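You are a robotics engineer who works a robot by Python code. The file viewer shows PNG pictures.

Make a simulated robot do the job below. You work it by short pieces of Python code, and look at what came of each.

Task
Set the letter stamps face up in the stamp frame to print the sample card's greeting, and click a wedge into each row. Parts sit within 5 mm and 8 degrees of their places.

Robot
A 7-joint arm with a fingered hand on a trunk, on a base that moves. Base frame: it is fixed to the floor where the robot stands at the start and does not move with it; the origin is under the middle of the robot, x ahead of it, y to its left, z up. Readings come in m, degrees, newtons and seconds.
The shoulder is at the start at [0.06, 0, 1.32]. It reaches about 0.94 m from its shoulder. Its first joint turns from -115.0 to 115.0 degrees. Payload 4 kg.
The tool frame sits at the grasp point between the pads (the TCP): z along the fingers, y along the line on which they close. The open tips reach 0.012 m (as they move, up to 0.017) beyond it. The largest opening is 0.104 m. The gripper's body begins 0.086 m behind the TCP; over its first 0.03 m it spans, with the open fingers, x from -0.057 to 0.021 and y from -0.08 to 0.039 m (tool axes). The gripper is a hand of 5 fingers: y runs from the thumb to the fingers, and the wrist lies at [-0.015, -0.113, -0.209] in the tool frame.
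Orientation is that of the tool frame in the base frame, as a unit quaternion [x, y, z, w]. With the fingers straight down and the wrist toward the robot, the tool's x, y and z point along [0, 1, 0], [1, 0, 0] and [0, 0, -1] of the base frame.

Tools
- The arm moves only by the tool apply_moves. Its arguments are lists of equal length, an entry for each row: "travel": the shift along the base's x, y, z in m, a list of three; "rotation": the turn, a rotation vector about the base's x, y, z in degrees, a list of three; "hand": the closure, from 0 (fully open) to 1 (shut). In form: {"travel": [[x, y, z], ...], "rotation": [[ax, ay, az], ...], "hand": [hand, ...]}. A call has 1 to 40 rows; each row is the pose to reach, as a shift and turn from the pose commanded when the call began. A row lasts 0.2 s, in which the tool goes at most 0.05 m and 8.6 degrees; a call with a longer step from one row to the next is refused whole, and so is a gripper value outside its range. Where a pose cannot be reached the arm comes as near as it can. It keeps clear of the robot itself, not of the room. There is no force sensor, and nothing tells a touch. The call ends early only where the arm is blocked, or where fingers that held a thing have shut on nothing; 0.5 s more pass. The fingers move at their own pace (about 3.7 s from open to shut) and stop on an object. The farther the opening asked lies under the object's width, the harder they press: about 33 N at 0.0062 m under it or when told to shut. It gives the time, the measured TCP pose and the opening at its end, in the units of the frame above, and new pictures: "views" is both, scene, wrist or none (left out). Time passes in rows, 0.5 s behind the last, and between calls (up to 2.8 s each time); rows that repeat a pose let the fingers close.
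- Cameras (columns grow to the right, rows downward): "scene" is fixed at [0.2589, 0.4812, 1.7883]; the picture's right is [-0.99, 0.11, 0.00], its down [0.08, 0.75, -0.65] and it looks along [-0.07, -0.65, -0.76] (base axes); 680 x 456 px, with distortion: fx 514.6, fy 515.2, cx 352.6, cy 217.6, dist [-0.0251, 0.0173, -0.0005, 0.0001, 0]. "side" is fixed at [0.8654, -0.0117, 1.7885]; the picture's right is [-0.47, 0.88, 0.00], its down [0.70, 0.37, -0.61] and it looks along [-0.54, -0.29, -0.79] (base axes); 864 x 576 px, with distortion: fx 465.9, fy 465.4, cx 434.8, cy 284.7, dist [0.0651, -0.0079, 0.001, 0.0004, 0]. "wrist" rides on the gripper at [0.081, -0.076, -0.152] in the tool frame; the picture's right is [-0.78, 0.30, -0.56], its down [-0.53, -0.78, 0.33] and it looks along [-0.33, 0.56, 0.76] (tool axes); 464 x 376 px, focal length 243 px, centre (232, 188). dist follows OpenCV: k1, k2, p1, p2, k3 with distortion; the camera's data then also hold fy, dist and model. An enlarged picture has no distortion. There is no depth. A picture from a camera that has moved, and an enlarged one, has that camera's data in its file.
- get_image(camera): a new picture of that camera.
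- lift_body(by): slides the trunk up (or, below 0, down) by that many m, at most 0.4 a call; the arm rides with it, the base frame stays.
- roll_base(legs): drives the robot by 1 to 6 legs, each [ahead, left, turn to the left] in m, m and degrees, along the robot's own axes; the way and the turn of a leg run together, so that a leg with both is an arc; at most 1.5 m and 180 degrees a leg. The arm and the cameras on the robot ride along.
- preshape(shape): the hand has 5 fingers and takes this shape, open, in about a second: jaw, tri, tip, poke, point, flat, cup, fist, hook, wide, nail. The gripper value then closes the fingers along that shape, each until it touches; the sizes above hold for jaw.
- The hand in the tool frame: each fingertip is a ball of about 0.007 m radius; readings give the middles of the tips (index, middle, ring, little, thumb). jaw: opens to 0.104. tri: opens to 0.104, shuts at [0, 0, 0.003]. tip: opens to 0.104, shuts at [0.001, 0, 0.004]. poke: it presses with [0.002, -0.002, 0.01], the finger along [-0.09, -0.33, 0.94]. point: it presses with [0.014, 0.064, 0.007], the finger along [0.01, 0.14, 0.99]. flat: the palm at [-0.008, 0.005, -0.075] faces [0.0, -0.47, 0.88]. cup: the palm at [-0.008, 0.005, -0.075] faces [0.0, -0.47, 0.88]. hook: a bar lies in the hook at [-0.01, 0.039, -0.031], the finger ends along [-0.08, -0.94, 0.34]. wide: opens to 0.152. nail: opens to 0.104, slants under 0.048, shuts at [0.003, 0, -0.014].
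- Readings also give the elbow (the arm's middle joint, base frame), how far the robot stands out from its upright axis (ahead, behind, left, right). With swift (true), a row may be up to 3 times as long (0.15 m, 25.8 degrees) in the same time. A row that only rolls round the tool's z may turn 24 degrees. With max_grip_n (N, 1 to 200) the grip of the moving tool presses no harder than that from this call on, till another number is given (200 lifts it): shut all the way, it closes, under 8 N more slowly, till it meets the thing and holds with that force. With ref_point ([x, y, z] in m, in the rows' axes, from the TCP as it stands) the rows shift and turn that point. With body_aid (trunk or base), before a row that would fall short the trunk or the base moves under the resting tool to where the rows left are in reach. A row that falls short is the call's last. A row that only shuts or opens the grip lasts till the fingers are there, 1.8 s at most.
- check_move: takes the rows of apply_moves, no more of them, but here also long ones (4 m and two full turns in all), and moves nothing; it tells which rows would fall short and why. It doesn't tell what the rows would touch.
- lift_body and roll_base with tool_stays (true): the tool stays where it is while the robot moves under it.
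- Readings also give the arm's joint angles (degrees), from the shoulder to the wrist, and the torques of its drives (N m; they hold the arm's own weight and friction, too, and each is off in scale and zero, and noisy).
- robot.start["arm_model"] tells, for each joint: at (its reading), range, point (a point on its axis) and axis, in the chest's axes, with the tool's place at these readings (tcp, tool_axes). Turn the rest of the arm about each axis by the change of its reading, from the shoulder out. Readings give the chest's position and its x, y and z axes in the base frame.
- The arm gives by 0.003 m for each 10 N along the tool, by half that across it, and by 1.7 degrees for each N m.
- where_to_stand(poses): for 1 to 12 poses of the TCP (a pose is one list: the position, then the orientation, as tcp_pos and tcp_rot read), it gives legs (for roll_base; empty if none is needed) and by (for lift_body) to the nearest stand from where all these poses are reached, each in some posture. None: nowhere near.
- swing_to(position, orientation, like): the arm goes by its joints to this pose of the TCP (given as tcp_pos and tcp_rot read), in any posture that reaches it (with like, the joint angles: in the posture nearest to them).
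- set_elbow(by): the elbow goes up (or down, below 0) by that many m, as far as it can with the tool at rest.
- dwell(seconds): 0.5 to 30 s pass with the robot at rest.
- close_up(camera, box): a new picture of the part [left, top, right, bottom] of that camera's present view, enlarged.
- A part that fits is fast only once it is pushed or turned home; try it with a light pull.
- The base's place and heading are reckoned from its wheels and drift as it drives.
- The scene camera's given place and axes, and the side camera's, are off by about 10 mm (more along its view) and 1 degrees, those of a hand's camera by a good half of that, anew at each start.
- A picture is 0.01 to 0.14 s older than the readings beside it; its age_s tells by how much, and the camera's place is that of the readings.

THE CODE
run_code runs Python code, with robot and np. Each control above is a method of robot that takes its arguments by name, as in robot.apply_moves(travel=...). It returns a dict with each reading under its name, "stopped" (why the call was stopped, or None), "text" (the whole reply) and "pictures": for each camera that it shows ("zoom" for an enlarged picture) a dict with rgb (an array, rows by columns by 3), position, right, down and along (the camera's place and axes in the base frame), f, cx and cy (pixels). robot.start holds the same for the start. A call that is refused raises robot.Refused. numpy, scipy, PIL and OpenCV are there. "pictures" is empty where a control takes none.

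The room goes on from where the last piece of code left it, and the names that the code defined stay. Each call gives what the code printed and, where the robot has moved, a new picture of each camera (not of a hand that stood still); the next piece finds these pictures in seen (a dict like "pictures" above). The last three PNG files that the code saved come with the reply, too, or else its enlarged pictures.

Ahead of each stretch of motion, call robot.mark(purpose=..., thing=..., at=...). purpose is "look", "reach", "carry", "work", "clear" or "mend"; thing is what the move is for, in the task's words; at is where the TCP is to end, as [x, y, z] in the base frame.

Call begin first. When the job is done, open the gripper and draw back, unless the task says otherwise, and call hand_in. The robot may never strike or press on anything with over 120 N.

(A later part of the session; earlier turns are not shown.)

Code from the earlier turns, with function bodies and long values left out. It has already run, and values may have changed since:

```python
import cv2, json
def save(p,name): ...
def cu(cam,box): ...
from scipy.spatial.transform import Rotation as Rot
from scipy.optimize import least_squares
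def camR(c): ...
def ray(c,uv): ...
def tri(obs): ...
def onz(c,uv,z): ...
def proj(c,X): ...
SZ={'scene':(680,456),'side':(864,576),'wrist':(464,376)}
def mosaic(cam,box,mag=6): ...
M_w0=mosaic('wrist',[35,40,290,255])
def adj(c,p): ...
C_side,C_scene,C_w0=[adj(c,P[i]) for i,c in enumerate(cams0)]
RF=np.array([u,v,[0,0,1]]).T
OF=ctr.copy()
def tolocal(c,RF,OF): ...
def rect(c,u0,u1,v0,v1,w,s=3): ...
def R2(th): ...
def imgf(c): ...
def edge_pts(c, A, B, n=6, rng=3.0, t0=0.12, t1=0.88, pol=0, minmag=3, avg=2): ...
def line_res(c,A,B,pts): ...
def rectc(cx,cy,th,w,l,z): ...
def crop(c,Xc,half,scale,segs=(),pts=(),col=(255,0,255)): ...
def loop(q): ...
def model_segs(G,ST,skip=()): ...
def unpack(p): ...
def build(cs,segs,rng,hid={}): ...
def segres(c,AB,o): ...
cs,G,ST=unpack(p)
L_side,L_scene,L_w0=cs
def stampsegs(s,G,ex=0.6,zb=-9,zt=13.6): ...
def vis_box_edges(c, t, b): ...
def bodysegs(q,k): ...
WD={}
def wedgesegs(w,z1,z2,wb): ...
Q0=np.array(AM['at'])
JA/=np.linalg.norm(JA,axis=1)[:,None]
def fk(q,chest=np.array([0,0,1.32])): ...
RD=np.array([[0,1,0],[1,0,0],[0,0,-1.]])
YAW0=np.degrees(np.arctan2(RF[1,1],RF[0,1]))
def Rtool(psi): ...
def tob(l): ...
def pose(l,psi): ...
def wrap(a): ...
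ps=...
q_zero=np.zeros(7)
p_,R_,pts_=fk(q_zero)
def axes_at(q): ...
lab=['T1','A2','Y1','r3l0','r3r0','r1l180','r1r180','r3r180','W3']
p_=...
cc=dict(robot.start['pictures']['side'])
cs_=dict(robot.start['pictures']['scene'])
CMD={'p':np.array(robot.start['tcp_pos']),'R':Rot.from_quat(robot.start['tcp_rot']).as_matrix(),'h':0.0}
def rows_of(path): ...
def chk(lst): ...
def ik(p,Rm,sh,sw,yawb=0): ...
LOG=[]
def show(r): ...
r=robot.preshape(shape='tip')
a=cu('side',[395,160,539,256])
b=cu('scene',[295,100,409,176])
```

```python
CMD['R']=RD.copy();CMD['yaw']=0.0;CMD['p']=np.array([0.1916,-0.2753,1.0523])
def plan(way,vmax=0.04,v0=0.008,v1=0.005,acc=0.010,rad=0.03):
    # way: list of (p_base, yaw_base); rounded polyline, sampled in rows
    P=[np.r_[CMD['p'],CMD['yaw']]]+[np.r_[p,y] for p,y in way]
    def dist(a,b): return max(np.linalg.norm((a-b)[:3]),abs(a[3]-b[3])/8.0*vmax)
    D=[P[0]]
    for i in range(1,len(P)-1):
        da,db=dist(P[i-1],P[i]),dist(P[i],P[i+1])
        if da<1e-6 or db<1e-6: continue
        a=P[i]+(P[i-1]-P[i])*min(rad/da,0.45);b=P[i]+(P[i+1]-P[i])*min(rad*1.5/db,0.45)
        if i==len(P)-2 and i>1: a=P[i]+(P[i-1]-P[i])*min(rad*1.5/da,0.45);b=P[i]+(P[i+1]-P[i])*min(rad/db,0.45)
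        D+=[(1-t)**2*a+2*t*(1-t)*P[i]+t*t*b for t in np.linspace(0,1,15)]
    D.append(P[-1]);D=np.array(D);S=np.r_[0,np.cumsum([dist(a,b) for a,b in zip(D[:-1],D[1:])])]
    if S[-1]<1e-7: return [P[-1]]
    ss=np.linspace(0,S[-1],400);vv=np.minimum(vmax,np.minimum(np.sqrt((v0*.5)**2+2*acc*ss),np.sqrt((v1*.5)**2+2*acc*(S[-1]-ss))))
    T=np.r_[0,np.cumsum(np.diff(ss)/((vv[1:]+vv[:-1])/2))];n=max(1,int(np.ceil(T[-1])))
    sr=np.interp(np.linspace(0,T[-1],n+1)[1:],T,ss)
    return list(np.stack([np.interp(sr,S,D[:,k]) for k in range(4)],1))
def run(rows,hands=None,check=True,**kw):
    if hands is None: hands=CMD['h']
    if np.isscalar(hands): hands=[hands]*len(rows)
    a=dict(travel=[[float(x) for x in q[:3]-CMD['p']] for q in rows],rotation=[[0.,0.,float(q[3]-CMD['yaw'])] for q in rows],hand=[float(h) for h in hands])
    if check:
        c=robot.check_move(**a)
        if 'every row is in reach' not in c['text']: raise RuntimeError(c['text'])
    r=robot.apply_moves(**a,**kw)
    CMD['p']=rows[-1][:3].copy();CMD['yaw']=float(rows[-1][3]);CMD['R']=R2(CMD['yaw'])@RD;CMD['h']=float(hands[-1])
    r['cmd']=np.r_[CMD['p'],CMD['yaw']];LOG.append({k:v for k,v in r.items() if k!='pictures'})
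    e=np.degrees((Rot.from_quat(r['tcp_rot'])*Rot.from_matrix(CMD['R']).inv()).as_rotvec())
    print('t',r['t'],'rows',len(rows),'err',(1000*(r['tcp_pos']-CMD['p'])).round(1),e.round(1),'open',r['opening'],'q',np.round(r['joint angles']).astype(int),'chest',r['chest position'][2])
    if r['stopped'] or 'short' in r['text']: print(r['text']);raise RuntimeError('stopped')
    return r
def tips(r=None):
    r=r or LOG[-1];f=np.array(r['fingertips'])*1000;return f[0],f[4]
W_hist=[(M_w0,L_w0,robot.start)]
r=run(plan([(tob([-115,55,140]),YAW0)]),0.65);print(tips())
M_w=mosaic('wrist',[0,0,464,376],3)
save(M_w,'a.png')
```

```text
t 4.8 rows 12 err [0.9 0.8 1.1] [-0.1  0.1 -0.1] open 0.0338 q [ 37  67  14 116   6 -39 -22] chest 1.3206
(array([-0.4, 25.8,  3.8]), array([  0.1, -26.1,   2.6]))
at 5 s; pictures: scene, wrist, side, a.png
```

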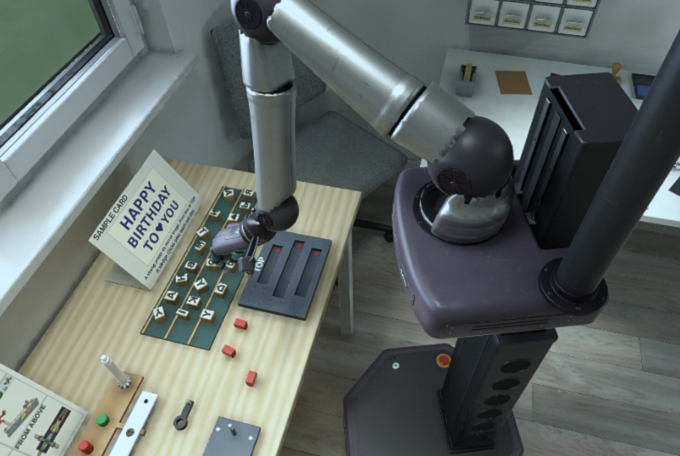

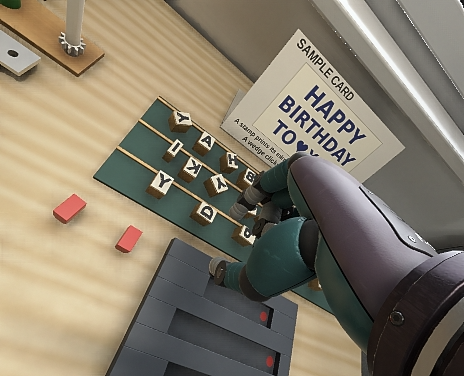

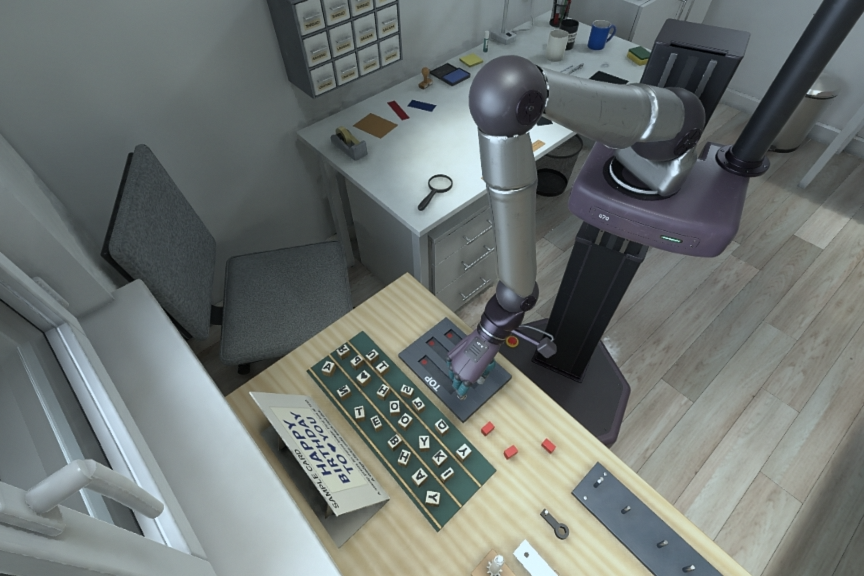

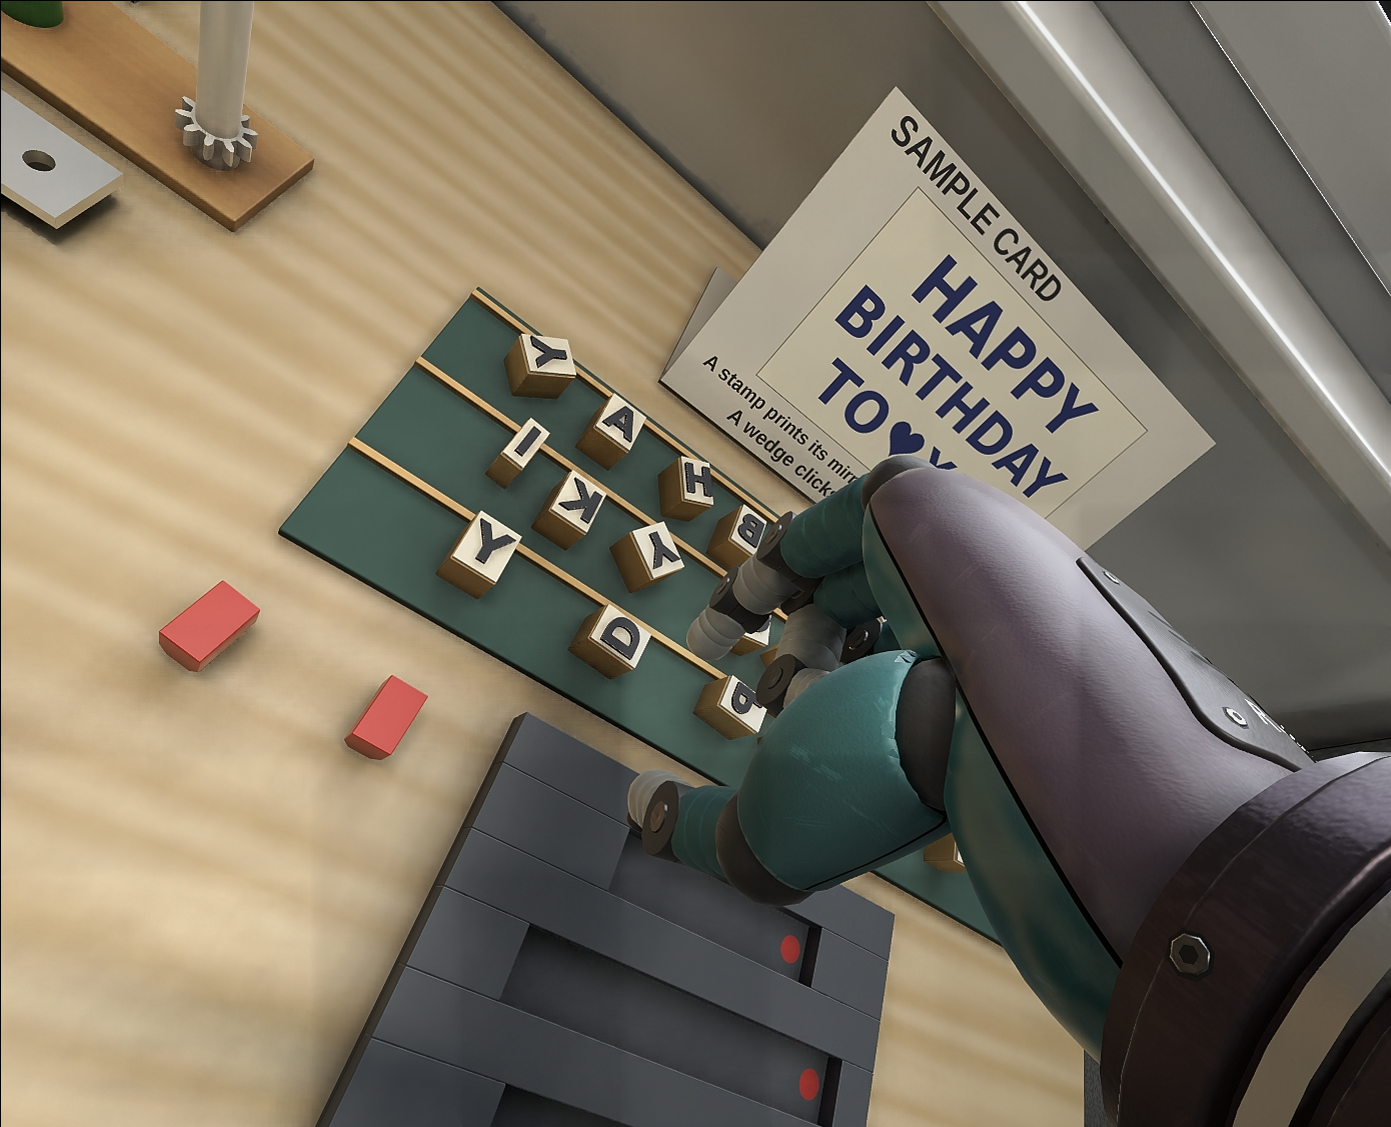

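```python
GONE=set()
def world_segs(skip=()):
    S=model_segs(G,ST,set(skip)|GONE)
    for k,w in WD.items():
        if k in skip or k in GONE: continue
        for A,B in loop(rectc(*w)): S.append((k,A,B,5,0))
    return S
def locate(c,rngs=(6,3,2),skip=(),segs=None,prior=None,verbose=True):
    segs=segs or world_segs(skip);imgf(c)
    AB=np.array([(s[1],s[2]) for s in segs]);dz=(AB-c['position'])@c['along'];keep=(dz>40).all(1)
    segs=[s for s,k in zip(segs,keep) if k];AB=AB[keep];c0=c;p=np.zeros(6)
    for rng in rngs:
        o=build([c],segs,rng)[0]
        f=lambda p:np.r_[segres(adj(c0,p),AB,o),p/np.array([30,30,30,.1,.1,.1])]
        s=least_squares(f,p,loss='cauchy',f_scale=max(0.4,rng/6),x_scale=[1,1,1,.004,.004,.004]);p=s.x;c=adj(c0,p)
    if verbose: print('locate',c.get('cam'),'n',len(s.fun),'inl',(abs(s.fun)<0.6).sum(),'med %.2f'%np.median(abs(s.fun)),'shift',p[:3].round(2),np.degrees(p[3:]).round(2))
    return c
def pnp(c,Xs,uv):
    s=least_squares(lambda p:(proj(adj(c,p),np.array(Xs))-uv).ravel(),np.zeros(6),x_scale=[1,1,1,.004,.004,.004]);print(s.fun.round(1));return adj(c,s.x)
c=tolocal(M_w,RF,OF)
c=pnp(c,[[-114.4,81.4,0],[114.4,81.4,0],[58.1,45,-9.7],[84.9,-4.1,-9.7],[-233.8,100.5,-9],[-125.2,395,153.6],[173.9,394.5,153.9]],np.array([(526,712),(894,914),(790,949),(809,1084),(279,531),(896,87),(1215,443)]))
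L_w1=locate(c);W_hist.append((M_w,L_w1,r))
print(np.linalg.norm(L_w1['position']-L_w0['position']),1000*np.linalg.norm(M_w['position']-M_w0['position']))
for Mw,Lw,rr in W_hist:
    Rt=Rot.from_quat(rr['tcp_rot']).as_matrix()
    print('cam in tool',Rt.T@(Mw['position']-rr['tcp_pos']),np.degrees(Rot.from_matrix(Rt.T@camR(Mw)).as_rotvec()))
    Rr=camR(Mw)@camR(Lw).T;print(np.degrees(Rot.from_matrix(Rr@RF.T).as_rotvec()),Mw['position']-RF@Lw['position']/1000, OF)
def zoomat(cam,Lc,X,mag=6):
    # enlarged picture round a local point, with the pose of the aligned camera
    W,H=SZ[cam];b=dict(robot.start['pictures'][cam]);b.update({k:Lc[k] for k in('position','right','down','along')})
    x,y=proj(b,X)[0];w,h=W/mag,H/mag;x=float(np.clip(x-w/2,0,W-w));y=float(np.clip(y-h/2,0,H-h))
    z=cu(cam,[x,y,x+w,y+h]);z['given']={k:z[k] for k in('position','right','down','along')};z.update({k:Lc[k] for k in('position','right','down','along')});z['cam']=cam;return z
def tol(p): return 1000*RF.T@(np.array(p)-OF)
Rt=Rot.from_quat(r['tcp_rot']).as_matrix();tp=[tol(r['tcp_pos']+Rt@t/1000) for t in tips()];Xc=tol(r['tcp_pos'])
zz=[zoomat('side',L_side,Xc),zoomat('scene',L_scene,Xc),zoomat('wrist',L_w1,Xc,3)]
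save(np.hstack([crop(zz[0],Xc,130,2,pts=tp),crop(zz[1],Xc,130,2,pts=tp),crop(zz[2],Xc,130,2,pts=tp)]),'a.png')
```

```text
[ 0.9  0.6  0.8  0.4 -0.2 -0.3 -0.6 -0.4 -0.3 -0.4 -0.7 -0.3  0.1  0.6]
locate wrist n 397 inl 360 med 0.11 shift [ 0.6  -1.82 -0.71] [ 0.26 -0.02  0.12]
368.8315788465659 366.90835367977115
cam in tool [ 0.083  -0.0764 -0.1523] [-38.7465  38.1222 143.6322]
[ 0.0698  0.3301 -0.2444] [ 0.3696 -0.2311  0.7634] [ 0.3689 -0.2336  0.7643]
cam in tool [ 0.0809 -0.0786 -0.1511] [-38.8526  38.5315 143.4675]
[ 0.2006  0.2037 -0.1117] [ 0.3679 -0.2329  0.7628] [ 0.3689 -0.2336  0.7643]
at 5 s; pictures: a.png
```

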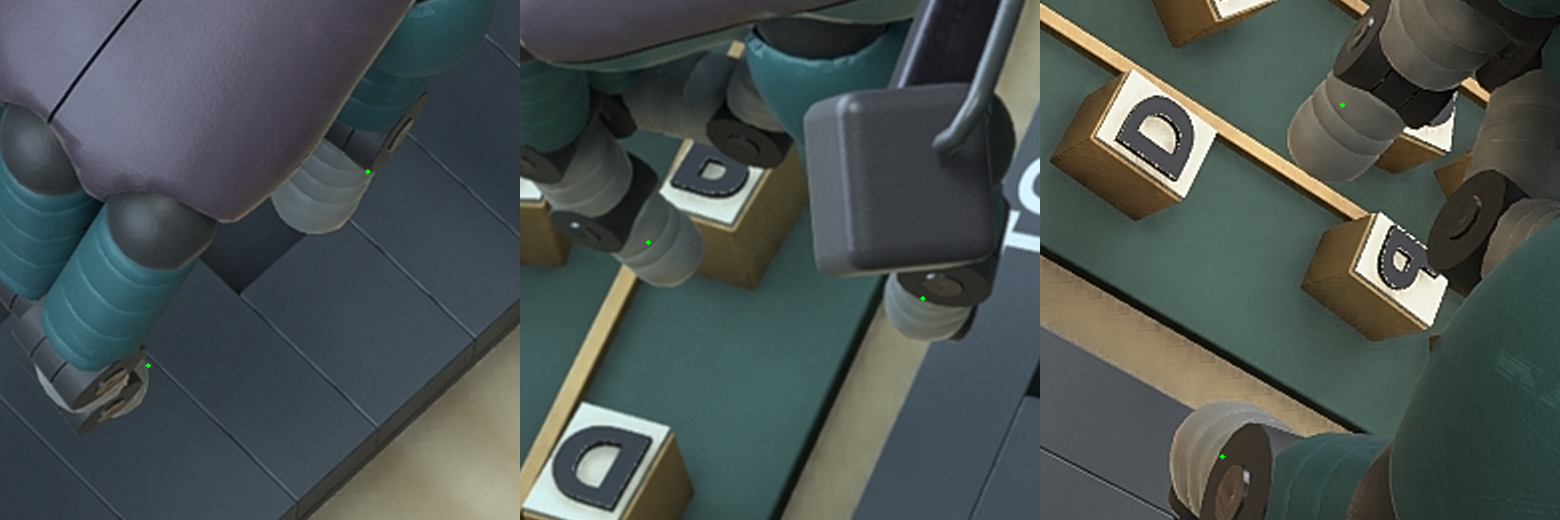

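```python
def uncrop(c,Xc,half,scale,xy): return proj(c,Xc)[0]-half+np.array(xy)/scale
ti=tri([(zz[1],uncrop(zz[1],Xc,130,2,(147,253))),(zz[2],uncrop(zz[2],Xc,130,2,(294,136))),(zz[0],uncrop(zz[0],Xc,130,2,(112,372)))])
tt=tri([(zz[1],uncrop(zz[1],Xc,130,2,(401,305))),(zz[2],uncrop(zz[2],Xc,130,2,(182,452))),(zz[0],uncrop(zz[0],Xc,130,2,(309,196)))])
print(ti,tt,tp,tol(CMD['p']))
r_=robot.get_image(camera='wrist');print(r_['text'],r_['pictures']['wrist']['position'],M_w['position'])
# do the fixed cameras stay put?
for cam,Lc in (('side',L_side),('scene',L_scene)):
    z=zoomat(cam,Lc,[-130,170,10]);z2=locate(z);print(z['given']['position'],proj(z2,[-130,170,10])-proj(z,[-130,170,10]))
def circ(c,X,rad):
    d=X-c['position'];d/=np.linalg.norm(d);a=np.cross(d,[0,0,1]);a/=np.linalg.norm(a);b=np.cross(d,a)
    return loop([X+rad*(np.cos(t)*a+np.sin(t)*b) for t in np.linspace(0,2*np.pi,25)[:-1]])
save(np.hstack([crop(z,Xc,130,2,circ(z,ti[0],7)+circ(z,tt[0],7)) for z in zz]),'a.png')
```

```text
(array([-109.5501,   82.8871,  126.1053]), [np.float64(0.6961502184429317), np.float64(0.45446131531471895), np.float64(0.41875685969381765)]) (array([-108.9717,   34.7291,  124.6898]), [np.float64(0.36943946430247776), np.float64(0.18927525183653995), np.float64(0.42398090763515145)]) [array([-115.5764,   81.4095,  137.3128]), array([-116.1654,   29.5119,  138.5717])] [-115.   55.  140.]
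taken [ 0.4137 -0.0402  1.0565] [ 0.4137 -0.0402  1.0565]
locate side n 277 inl 265 med 0.06 shift [1.28 0.84 0.72] [-0.04  0.08 -0.02]
[ 0.8654 -0.0117  1.7885] [[ 0.0355 -0.052 ]]
locate scene n 226 inl 224 med 0.07 shift [-3.31  0.57 -1.27] [-0.02 -0.16 -0.04]
[0.2589 0.4812 1.7883] [[-0.0469 -0.1326]]
at 5 s; pictures: a.png
```

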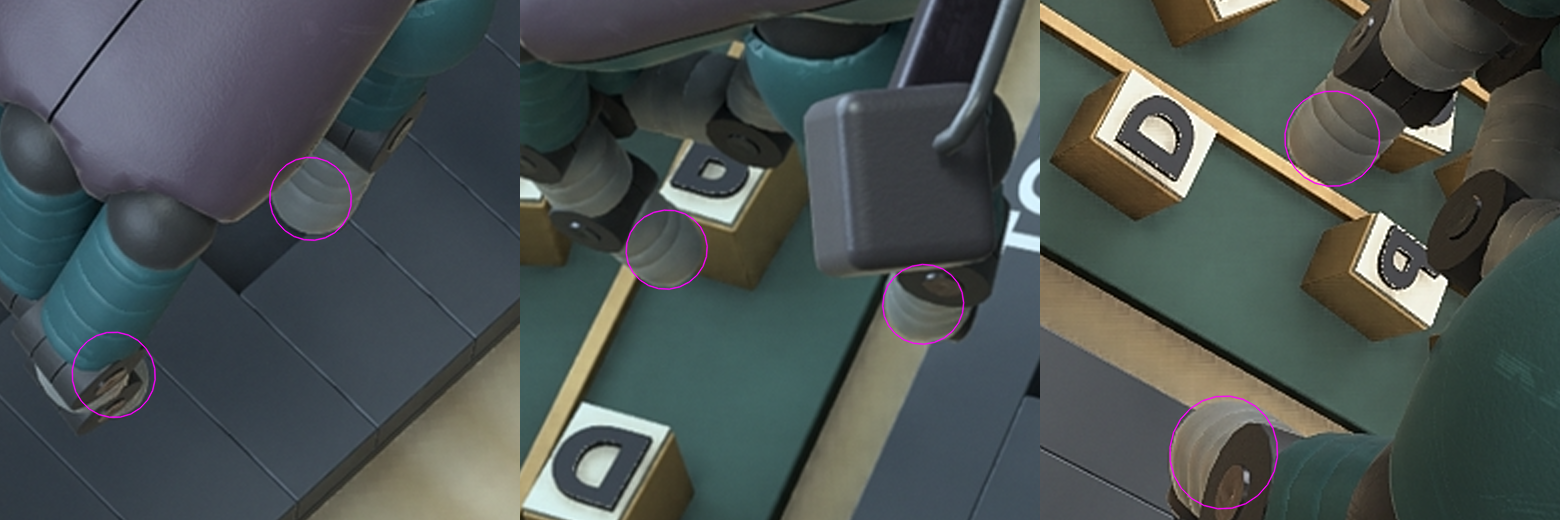

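```python
CAL=dict(OF=OF.copy(),yaw=YAW0,s=1.0,tilt=np.zeros(2))
RLD=np.array([[-1,0,0],[0,1,0],[0,0,-1.]])   # tool axes in local frame at psi=0
def RFof(C): return Rot.from_rotvec(np.r_[np.radians(C['tilt']),0]).as_matrix()@R2(C['yaw']-90)
def tob(l,C=None): C=C or CAL;return C['OF']+RFof(C)@np.array(l,float)*C['s']/1000
def tol(p,C=None): C=C or CAL;return 1000*RFof(C).T@(np.array(p)-C['OF'])/C['s']
tcpL=(ti[0]+tt[0])/2+[0,0,3.2]
TC=camR(L_w1).T@(tcpL-L_w1['position'])   # TCP in the hand camera's frame
RC=camR(L_w1).T@RLD                        # tool axes in the camera's frame
CAL['OF']=CMD['p']-RF@tcpL/1000
DATA=[(np.r_[0.1916,-0.2753,1.0523,0],L_w0['position'],camR(L_w0)),(r['cmd'],L_w1['position'],camR(L_w1))]
print(CAL,-RC.T@TC)
def predcam():
    Rt=RFof(CAL).T@CMD['R'];Rc=Rt@RC.T;return dict(position=tol(CMD['p'])-Rc@TC,right=Rc[:,0],down=Rc[:,1],along=Rc[:,2])
def toolof(c):
    Rc=camR(c);Rt=Rc@RC;return c['position']+Rc@TC,Rt
def look(skip=(),box=[60,90,370,376],mag=3,rngs=(12,5,2.5,2),store=True):
    M=mosaic('wrist',box,mag);M.update(predcam());c=locate(M,rngs,skip)
    p,Rt=toolof(c);e=np.degrees(Rot.from_matrix(Rt@(RFof(CAL).T@CMD['R']).T).as_rotvec())
    print('tcp local',p.round(2),'minus cmd',(p-tol(CMD['p'])).round(2),'rot err',e.round(2))
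    if store: DATA.append((np.r_[CMD['p'],CMD['yaw']],c['position'],camR(c)))
    return c
def W(l,psi): return (tob(l),CAL['yaw']+psi)
def fl(x): return [float(a) for a in x]
s_=ST['Y3']
robot.mark(purpose='reach',thing='letter stamp Y',at=fl(tob([s_[0],s_[1],13.5])))
r=run(plan([W([s_[0],s_[1],70],0),W([s_[0],s_[1],38],0)],rad=0.02),0.65);print(tips())
cw=look()
Xc=toolof(cw)[0];tp=[Xc+toolof(cw)[1]@t for t in tips()]
zz=[zoomat('side',L_side,Xc),zoomat('scene',L_scene,Xc),cw]
save(np.hstack([crop(z,Xc-[0,0,10],130,2,circ(z,tp[0],7)+circ(z,tp[1],7)) for z in zz]),'a.png')
```

```text
{'OF': array([ 0.3672, -0.227 ,  0.7757]), 'yaw': np.float64(-19.600947951719682), 's': 1.0, 'tilt': array([0., 0.])} [  87.6875  -80.312  -165.1043]
t 6.7 rows 7 err [-0.2  1.9  0.7] [-0.1  0.2 -0.1] open 0.0338 q [ 26  83  14  93  15 -34 -25] chest 1.3204
(array([-0.4, 25.8,  3.8]), array([  0.1, -26.1,   2.6]))
locate wrist n 169 inl 138 med 0.16 shift [-0.78  0.32  0.86] [-0.14  0.03 -0.03]
tcp local [-165.58  130.16   38.62] minus cmd [-0.82 -0.12  0.62] rot err [-0.14  0.03 -0.03]
at 7 s; pictures: scene, wrist, side, a.png
```

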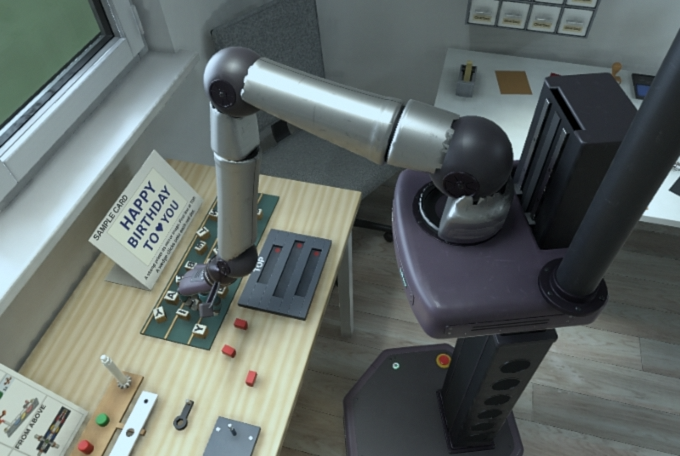

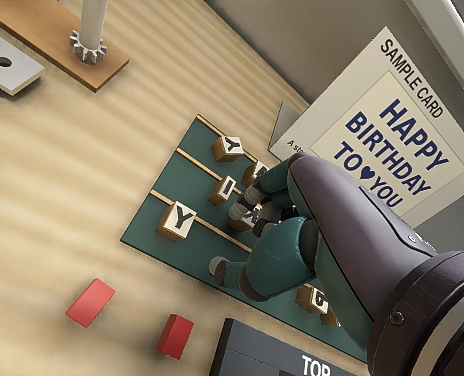

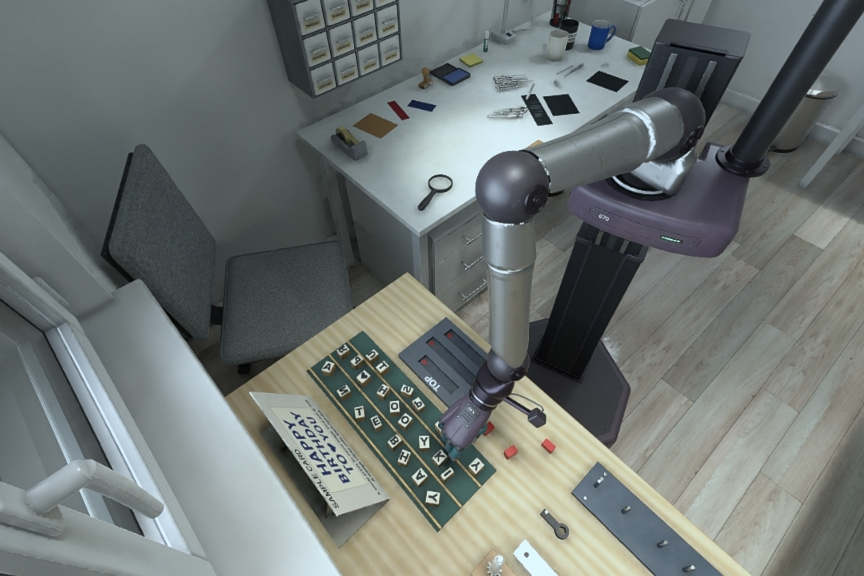

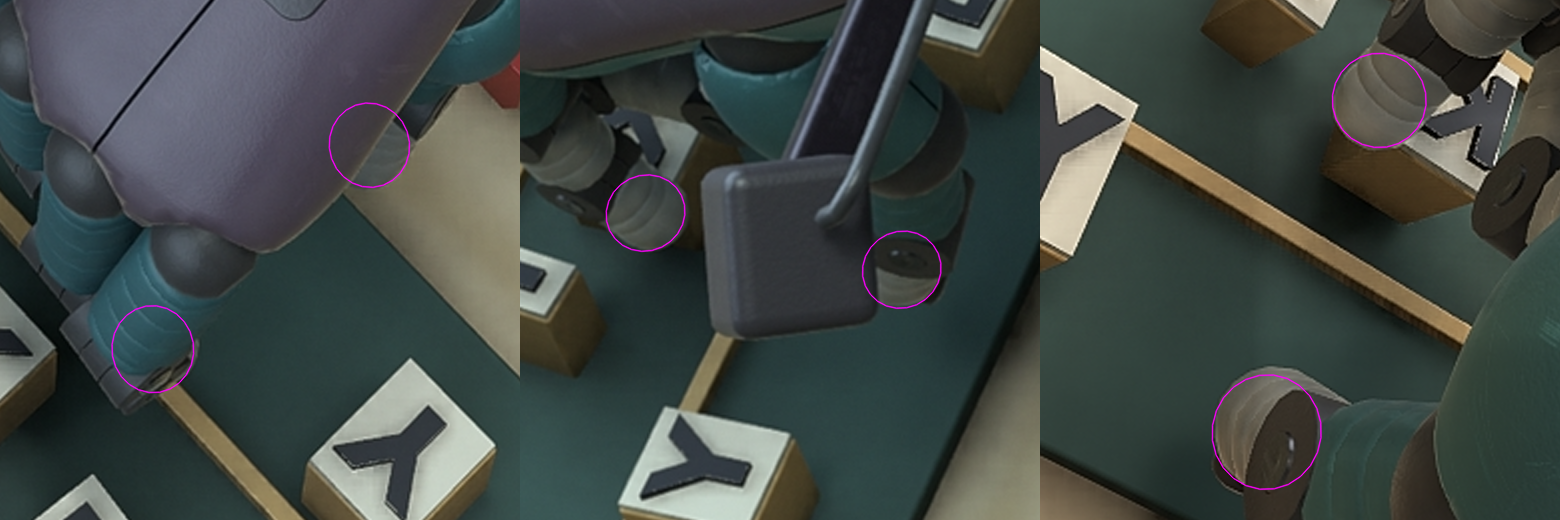

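```python
def objrect(k,s):
    return rectc(s[0],s[1],s[2],ST[k][3],G['PL'],G['PZ']+(ST[k][4] if len(ST[k])>4 else 0)) if k in ST else rectc(s[0],s[1],s[2],*WD[k][3:])
def refit(k,cams,init=None,rngs=(5,2.5,2)):
    s0=np.array(init if init is not None else (ST[k] if k in ST else WD[k])[:3],float);s=s0.copy()
    for rng in rngs:
        lp=loop(objrect(k,s));ob=[(c,j,edge_pts(c,*lp[j],6,rng,pol=1 if k in ST else 0,minmag=15)) for c in cams for j in range(4)]
        def f(x):
            lp=loop(objrect(k,x));return np.concatenate([line_res(c,*lp[j],p_) for c,j,p_ in ob]+[(x-s0)/20])
        o=least_squares(f,s,loss='cauchy',f_scale=max(.4,rng/6));s=o.x
    return s,int((abs(o.fun[:-3])<0.6).sum())
def fixed_views(full=True):
    a=mosaic('side',[290,305,570,540],6 if full else 3);a.update({k:L_side[k] for k in('position','right','down','along')})
    b=mosaic('scene',[130,175,340,395],6 if full else 3);b.update({k:L_scene[k] for k in('position','right','down','along')});return [a,b]
def survey(cams,keys=None):
    out=[]
    for k in keys or list(ST)+list(WD):
        if k in GONE: continue
        s,n=refit(k,cams);d=s-(ST[k] if k in ST else WD[k])[:3]
        out.append('%s n%d'%(k,n)+(' d%s'%d.round(1) if abs(d[:2]).max()>0.4 or abs(d[2])>1 else ''))
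    print('; '.join(out))
FV=fixed_views()
survey(FV+[cw])
save(np.vstack([rect(c,-300,250,-30,275,G['PZ'],2) for c in FV[:1]]),'a.png')
```

```text
Y1 n70; A1 n61; H1 n38; B n41; E n46; T1 n47; N n36; A2 n24; I n72; K n41; Y2 n29; O1 n31; O2 n33; H2 n24; V n24; P1 n24; R n25; Y3 n6 d[ 0.  -1.3 -0. ]; D n15; P2 n36; S n26; T2 n24; U n33; W1 n46; W2 n61; W3 n46
at 7 s; pictures: a.png
```

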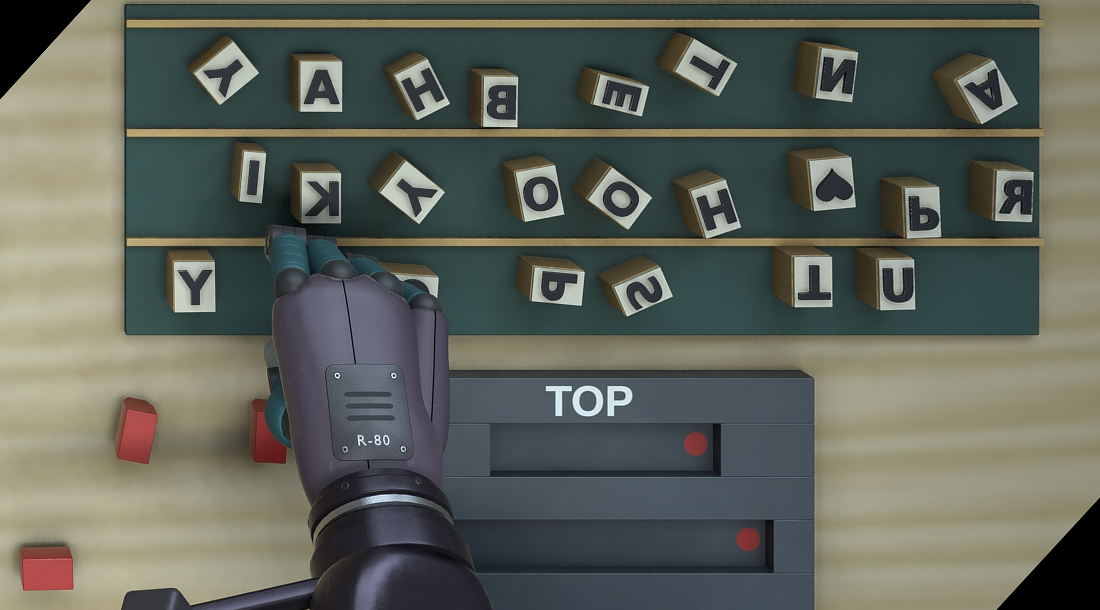

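```python
s,n=refit('Y3',FV+[cw],[-202.5,131.5,0],(8,4,2));print(s,n);ST['Y3'][:3]=s
off=np.array([-0.8,-0.1,0.6])
tg=np.array([s[0],s[1],13.2])-off
robot.mark(purpose='reach',thing='letter stamp Y',at=fl(tob(tg)))
r=run(plan([W(tg+[0,0,22],s[2]),W(tg,s[2])],rad=0.006,acc=0.006),0.65);print(tips())
cw=look()
def views3(cw,Xc=None,extra=(),half=110,sc=2):
    p,Rt=toolof(cw);tp=[p+Rt@t for t in tips()]
    if Xc is None: Xc=p-[0,0,10]
    zz=[zoomat('side',L_side,Xc),zoomat('scene',L_scene,Xc),cw]
    save(np.hstack([crop(z,Xc,half*(1.5 if z is cw else 1),sc/(1.5 if z is cw else 1),list(extra)) for z in zz]),'a.png');return zz
zz=views3(cw);print(refit('Y3',zz))
```

```text
[-202.8533  131.6543    0.7073] 72
t 8.4 rows 6 err [0.5 1.5 0.6] [-0.3  0.2 -0.2] open 0.0338 q [ 20  87  14  88  20 -34 -25] chest 1.3197
(array([-0.4, 25.8,  3.8]), array([  0.1, -26.1,   2.6]))
locate wrist n 127 inl 99 med 0.13 shift [-0.79  0.46  1.32] [-0.17  0.   -0.23]
tcp local [-202.53  131.39   13.68] minus cmd [-0.47 -0.37  1.08] rot err [-0.17  0.   -0.23]
(array([-203.6118,  131.615 ,    0.8176]), 26)
at 8 s; pictures: scene, wrist, side, a.png
```

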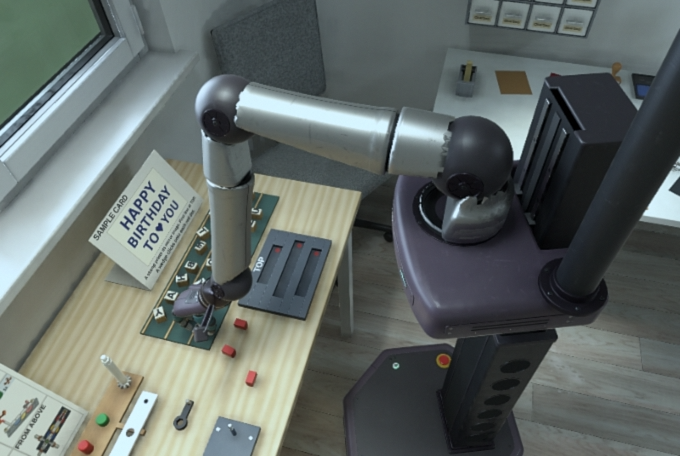

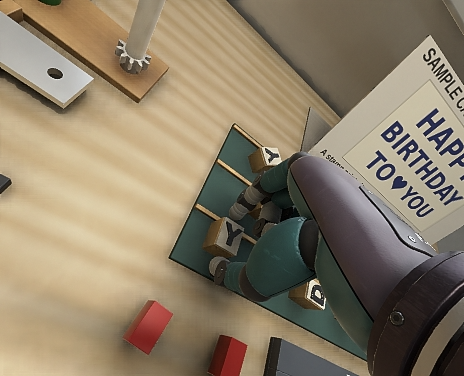

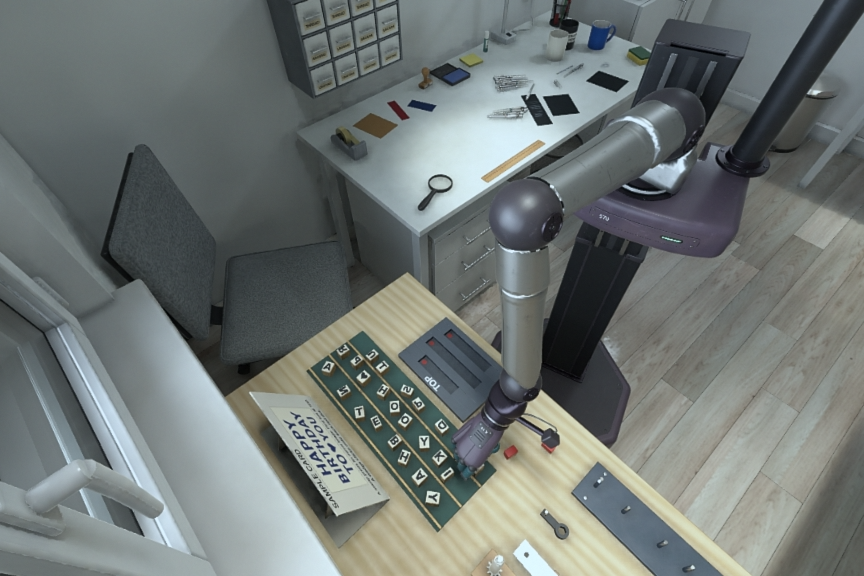

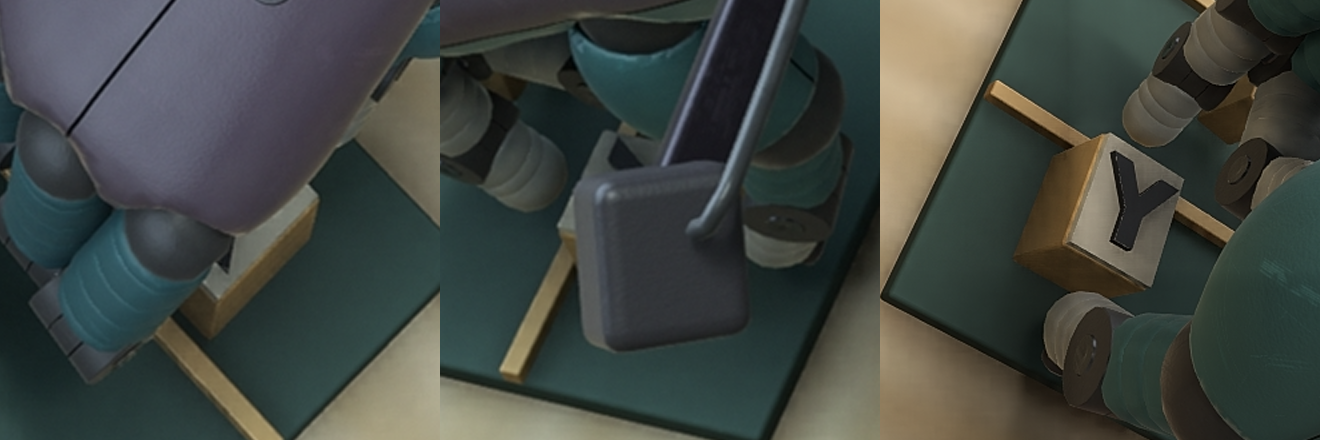

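```python
def wzoom(cw):
    z=cu('wrist',[226-38.67,238-31.33,226+38.67,238+31.33]);z.update({k:cw[k] for k in('position','right','down','along')});z['cam']='wrist';return z
z_pre=wzoom(cw);cw_pre=cw
r=run([np.r_[CMD['p'],CMD['yaw']]],1.0,check=False,max_grip_n=8);print(tips())
cw=look(skip=['Y3']);z_post=wzoom(cw)
s_=ST['Y3'];sg=stampsegs(s_,G,0.5,-8.4,14.4)
Xc=np.array([s_[0],s_[1],4])
save(np.hstack([crop(z,Xc,180,2,sg) for z in (z_pre,z_post)]),'a.png')
```

```text
t 9.9 rows 1 err [0.5 1.5 0.4] [-0.3  0.2 -0.2] open 0.0194 q [ 20  87  14  88  20 -34 -25] chest 1.3197
(array([ 0.4, 18. ,  3.5]), array([  0.4, -17.7,   3.5]))
locate wrist n 105 inl 88 med 0.12 shift [-0.85  0.15  0.96] [-0.11 -0.03 -0.2 ]
tcp local [-202.55  131.28   13.44] minus cmd [-0.5  -0.47  0.84] rot err [-0.11 -0.03 -0.2 ]
at 10 s; pictures: scene, wrist, side, a.png
```

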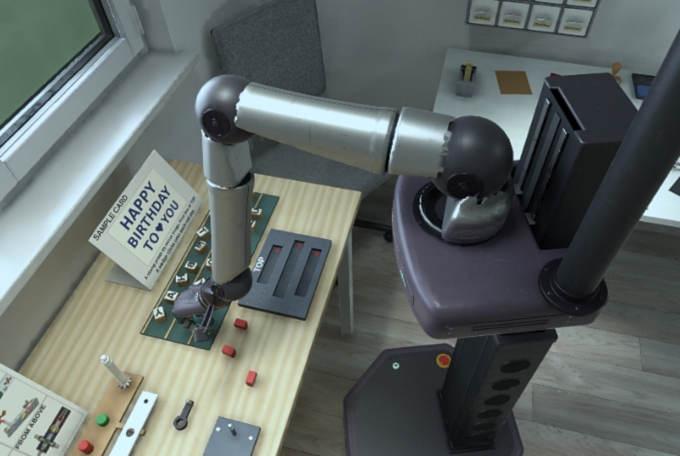

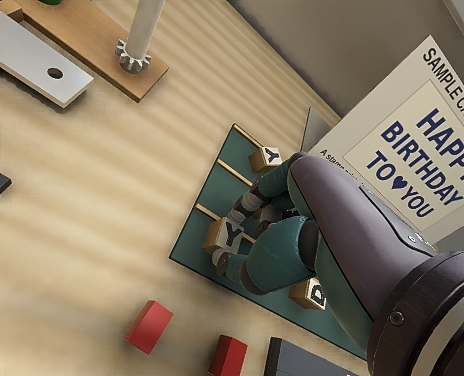

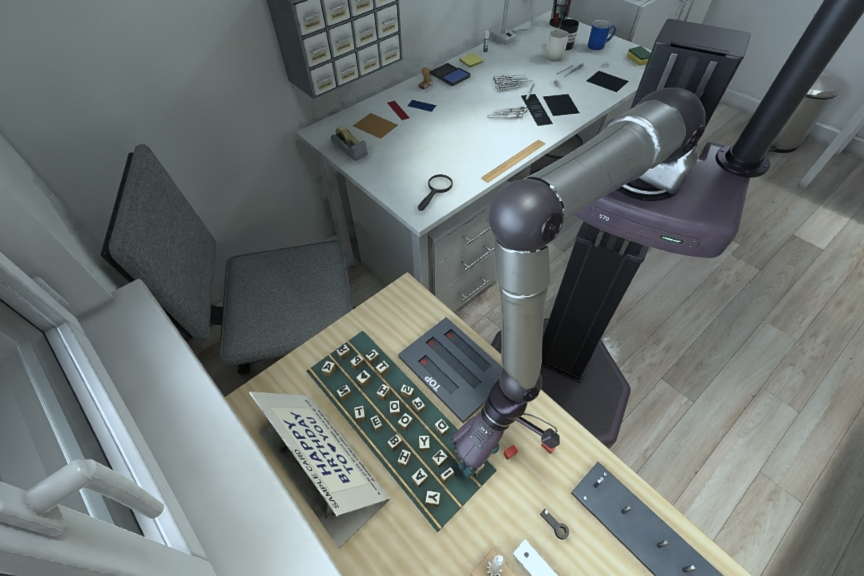

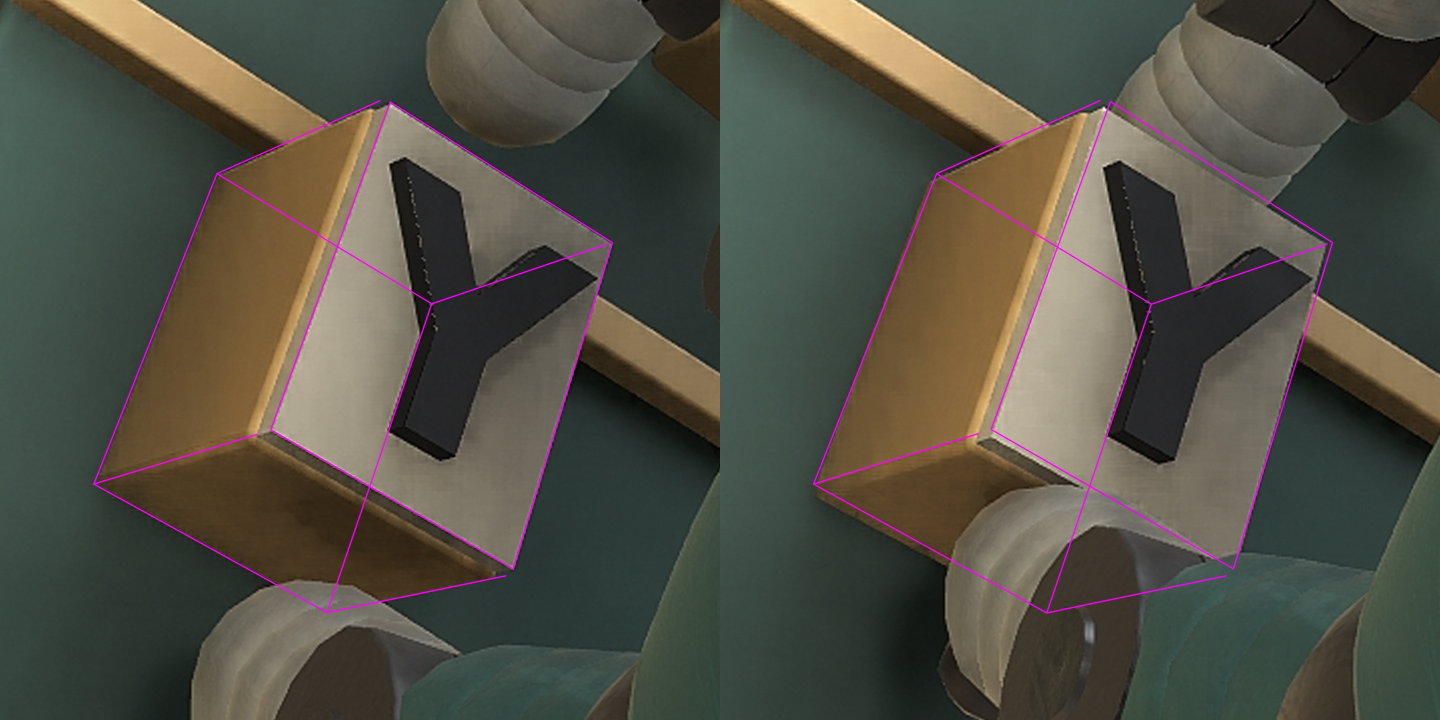

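```python
def camH():
    Rc=RLD@RC.T;return dict(position=-Rc@TC,right=Rc[:,0],down=Rc[:,1],along=Rc[:,2])
SH=23.8
def held_segs(k):
    if k in ST:
        w=ST[k][3];L=G['PL'];t=rectc(0,0,0,w,L,0);m=rectc(0,0,0,w,L,-1.0);a=rectc(0,0,0,w+.4,L+.4,-2);b=rectc(0,0,0,w+.5,L+.5,-SH)
        # A,B,n,t0,t1
        return [(t[0],t[1],5,.06,.32),(t[1],t[2],10,.12,.7),(t[2],t[3],10,.08,.92),(m[3],m[0],10,.1,.9),(b[3],b[0],12,.08,.92),(b[0],b[1],6,.08,.42),(a[3],b[3],10,.1,.9)]
    w,L=WD[k][3:5];t=rectc(0,0,0,w,L,0);m=rectc(0,0,0,w,L,-13.3)
    return [(t[0],t[1],4,.06,.3),(t[1],t[2],10,.15,.9),(t[2],t[3],10,.08,.92),(t[3],t[0],6,.1,.9),(m[3],m[0],12,.08,.92),(t[3],m[3],10,.1,.9),(t[0],m[0],5,.1,.9)]
BIAS=np.zeros(7)
def xf(p,X): return Rot.from_rotvec(np.radians(p[3:])).apply(X)+p[:3]
def inhand(k,z,p0,rngs=(12,6,3,2),sig=(1,1,0.4,4,4,4),verbose=True):
    c=dict(z);c.update(camH());imgf(c);S=held_segs(k);p=np.array(p0,float);bias=BIAS if k in ST else np.zeros(7)
    for rng in rngs:
        ob=[edge_pts(c,xf(p,A),xf(p,B),n,rng,t0,t1,minmag=2.5,avg=3) for A,B,n,t0,t1 in S]
        def f(x,parts=False):
            o=[line_res(c,xf(x,s[0]),xf(x,s[1]),q)-b for s,q,b in zip(S,ob,bias)]
            return o if parts else np.concatenate(o+[0.5*(x-p0)/np.array(sig)])
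        o=least_squares(f,p,loss='cauchy',f_scale=max(.5,rng/5));p=o.x
    if verbose: print('inhand',p.round(2),'inl',[int((abs(a)<.7).sum()) for a in f(p,True)],'bottom',xf(p,[0,0,-SH]).round(2))
    return p,c
def Hframe(cw):
    p,Rt=toolof(cw);return p,Rt@RLD.T
p,RH=Hframe(cw_pre);s_=ST['Y3']
ph=np.r_[RH.T@(np.array([s_[0],s_[1],G['PZ']])-p),np.degrees(Rot.from_matrix(RH.T@R2(s_[2])).as_rotvec())];print(ph)
c=dict(z_pre);c.update(camH())
for i,(A,B,n,t0,t1) in enumerate(held_segs('Y3')):
    e=line_res(c,xf(ph,A),xf(ph,B),edge_pts(c,xf(ph,A),xf(ph,B),n,2.5,t0,t1,minmag=2.5,avg=3));print(i,e.round(1))
p1,_=inhand('Y3',z_pre,ph,(3,2))
for i,(A,B,n,t0,t1) in enumerate(held_segs('Y3')):
    BIAS[i]=np.median(line_res(c,xf(ph,A),xf(ph,B),edge_pts(c,xf(ph,A),xf(ph,B),n,2.5,t0,t1,minmag=2.5,avg=3)))
p1,_=inhand('Y3',z_pre,ph,(3,2));p2,_=inhand('Y3',z_post,ph,(6,3,2))
ROWS={'1':['Y3','P2','P1','A1','H1','W1'],'2':['Y1','A2','D','H2','T1','R','I','B','W2'],'3':['U','O1','Y2','V','O2','T2','W3']}
BW={k:ST[k][3]+0.85 for k in ST};BW.update({k:16.0 for k in WD})
for i in ROWS: print(i,G['r'+i]-G['l'+i]-sum(BW[k] for k in ROWS[i]))
GONE.add('Y3')
tg=np.array([G['l1']+BW['Y3']/2+2.5,G['v1'],26]);cur=tol(CMD['p'])
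robot.mark(purpose='carry',thing='letter stamp Y',at=fl(tob([tg[0]-1.5,tg[1],12.3])))
r=run(plan([W([cur[0],cur[1],52],0.7),W([tg[0],tg[1],52],0),W(tg,0)],rad=0.012),1.0);print(tips())
cw=look();z=wzoom(cw);p3,c=inhand('Y3',z,p2,(6,3,2))
def drawheld(k,c,p,half=180,sc=1.5): return crop(c,[0,0,-10],half,sc,[(xf(p,s[0]),xf(p,s[1])) for s in held_segs(k)])
save(drawheld('Y3',c,p3),'a.png')
```

```text
[-0.3253  0.2665  1.7748  0.1653 -0.0046  0.233 ]
0 [-0.1 -0.1 -0.1 -0.1 -0.1]
1 [-0.3 -0.3 -0.3 -0.3 -0.3 -0.2 -0.3 -0.3 -0.3 -0.2]
2 [0.6 0.6 0.6 0.6 0.6 0.6 0.6 0.6 0.7 0.7]
3 [-2.5 -2.6 -2.5]
4 [0.8 0.7 0.9 0.9 0.8 0.9 0.9 1.  0.9 0.9 1.1 1. ]
5 [-0.1 -0.2 -0.1 -0.1 -0.  -0.2]
6 [0.7 0.6 0.4 1.6 1.6 2.  0.8 0.8 0.9 0.9]
inhand [-0.06  0.41  1.37  0.12 -0.12  0.24] inl [5, 10, 10, 0, 12, 6, 8] bottom [ -0.01   0.46 -22.43]
inhand [-0.32  0.28  1.76  0.15 -0.02  0.28] inl [5, 10, 10, 0, 12, 6, 7] bottom [ -0.31   0.34 -22.04]
inhand [-0.5  -0.    2.06 -0.59  0.19  1.15] inl [5, 10, 10, 0, 12, 6, 10] bottom [ -0.57  -0.25 -21.74]
1 2.8543473531793637
2 3.493785579864749
3 2.566247970935592
t 12.5 rows 10 err [-0.6 -0.3  1.9] [ 0.1  0.2 -0. ] open 0.0209 q [ 48  84  10 103 -11 -40 -19] chest 1.3199
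(array([-0.3, 17. ,  3.4]), array([ -0.1, -18.7,   3.3]))
locate wrist n 299 inl 255 med 0.13 shift [2.17 1.   2.91] [-0.23  0.43  0.09]
tcp local [-36.36  45.54  27.92] minus cmd [0.79 0.47 1.92] rot err [-0.23  0.43  0.09]
inhand [-0.06 -0.17  2.15  0.48  0.27 -0.13] inl [5, 10, 8, 0, 12, 6, 10] bottom [ -0.17   0.03 -21.65]
at 12 s; pictures: scene, wrist, side, a.png
```

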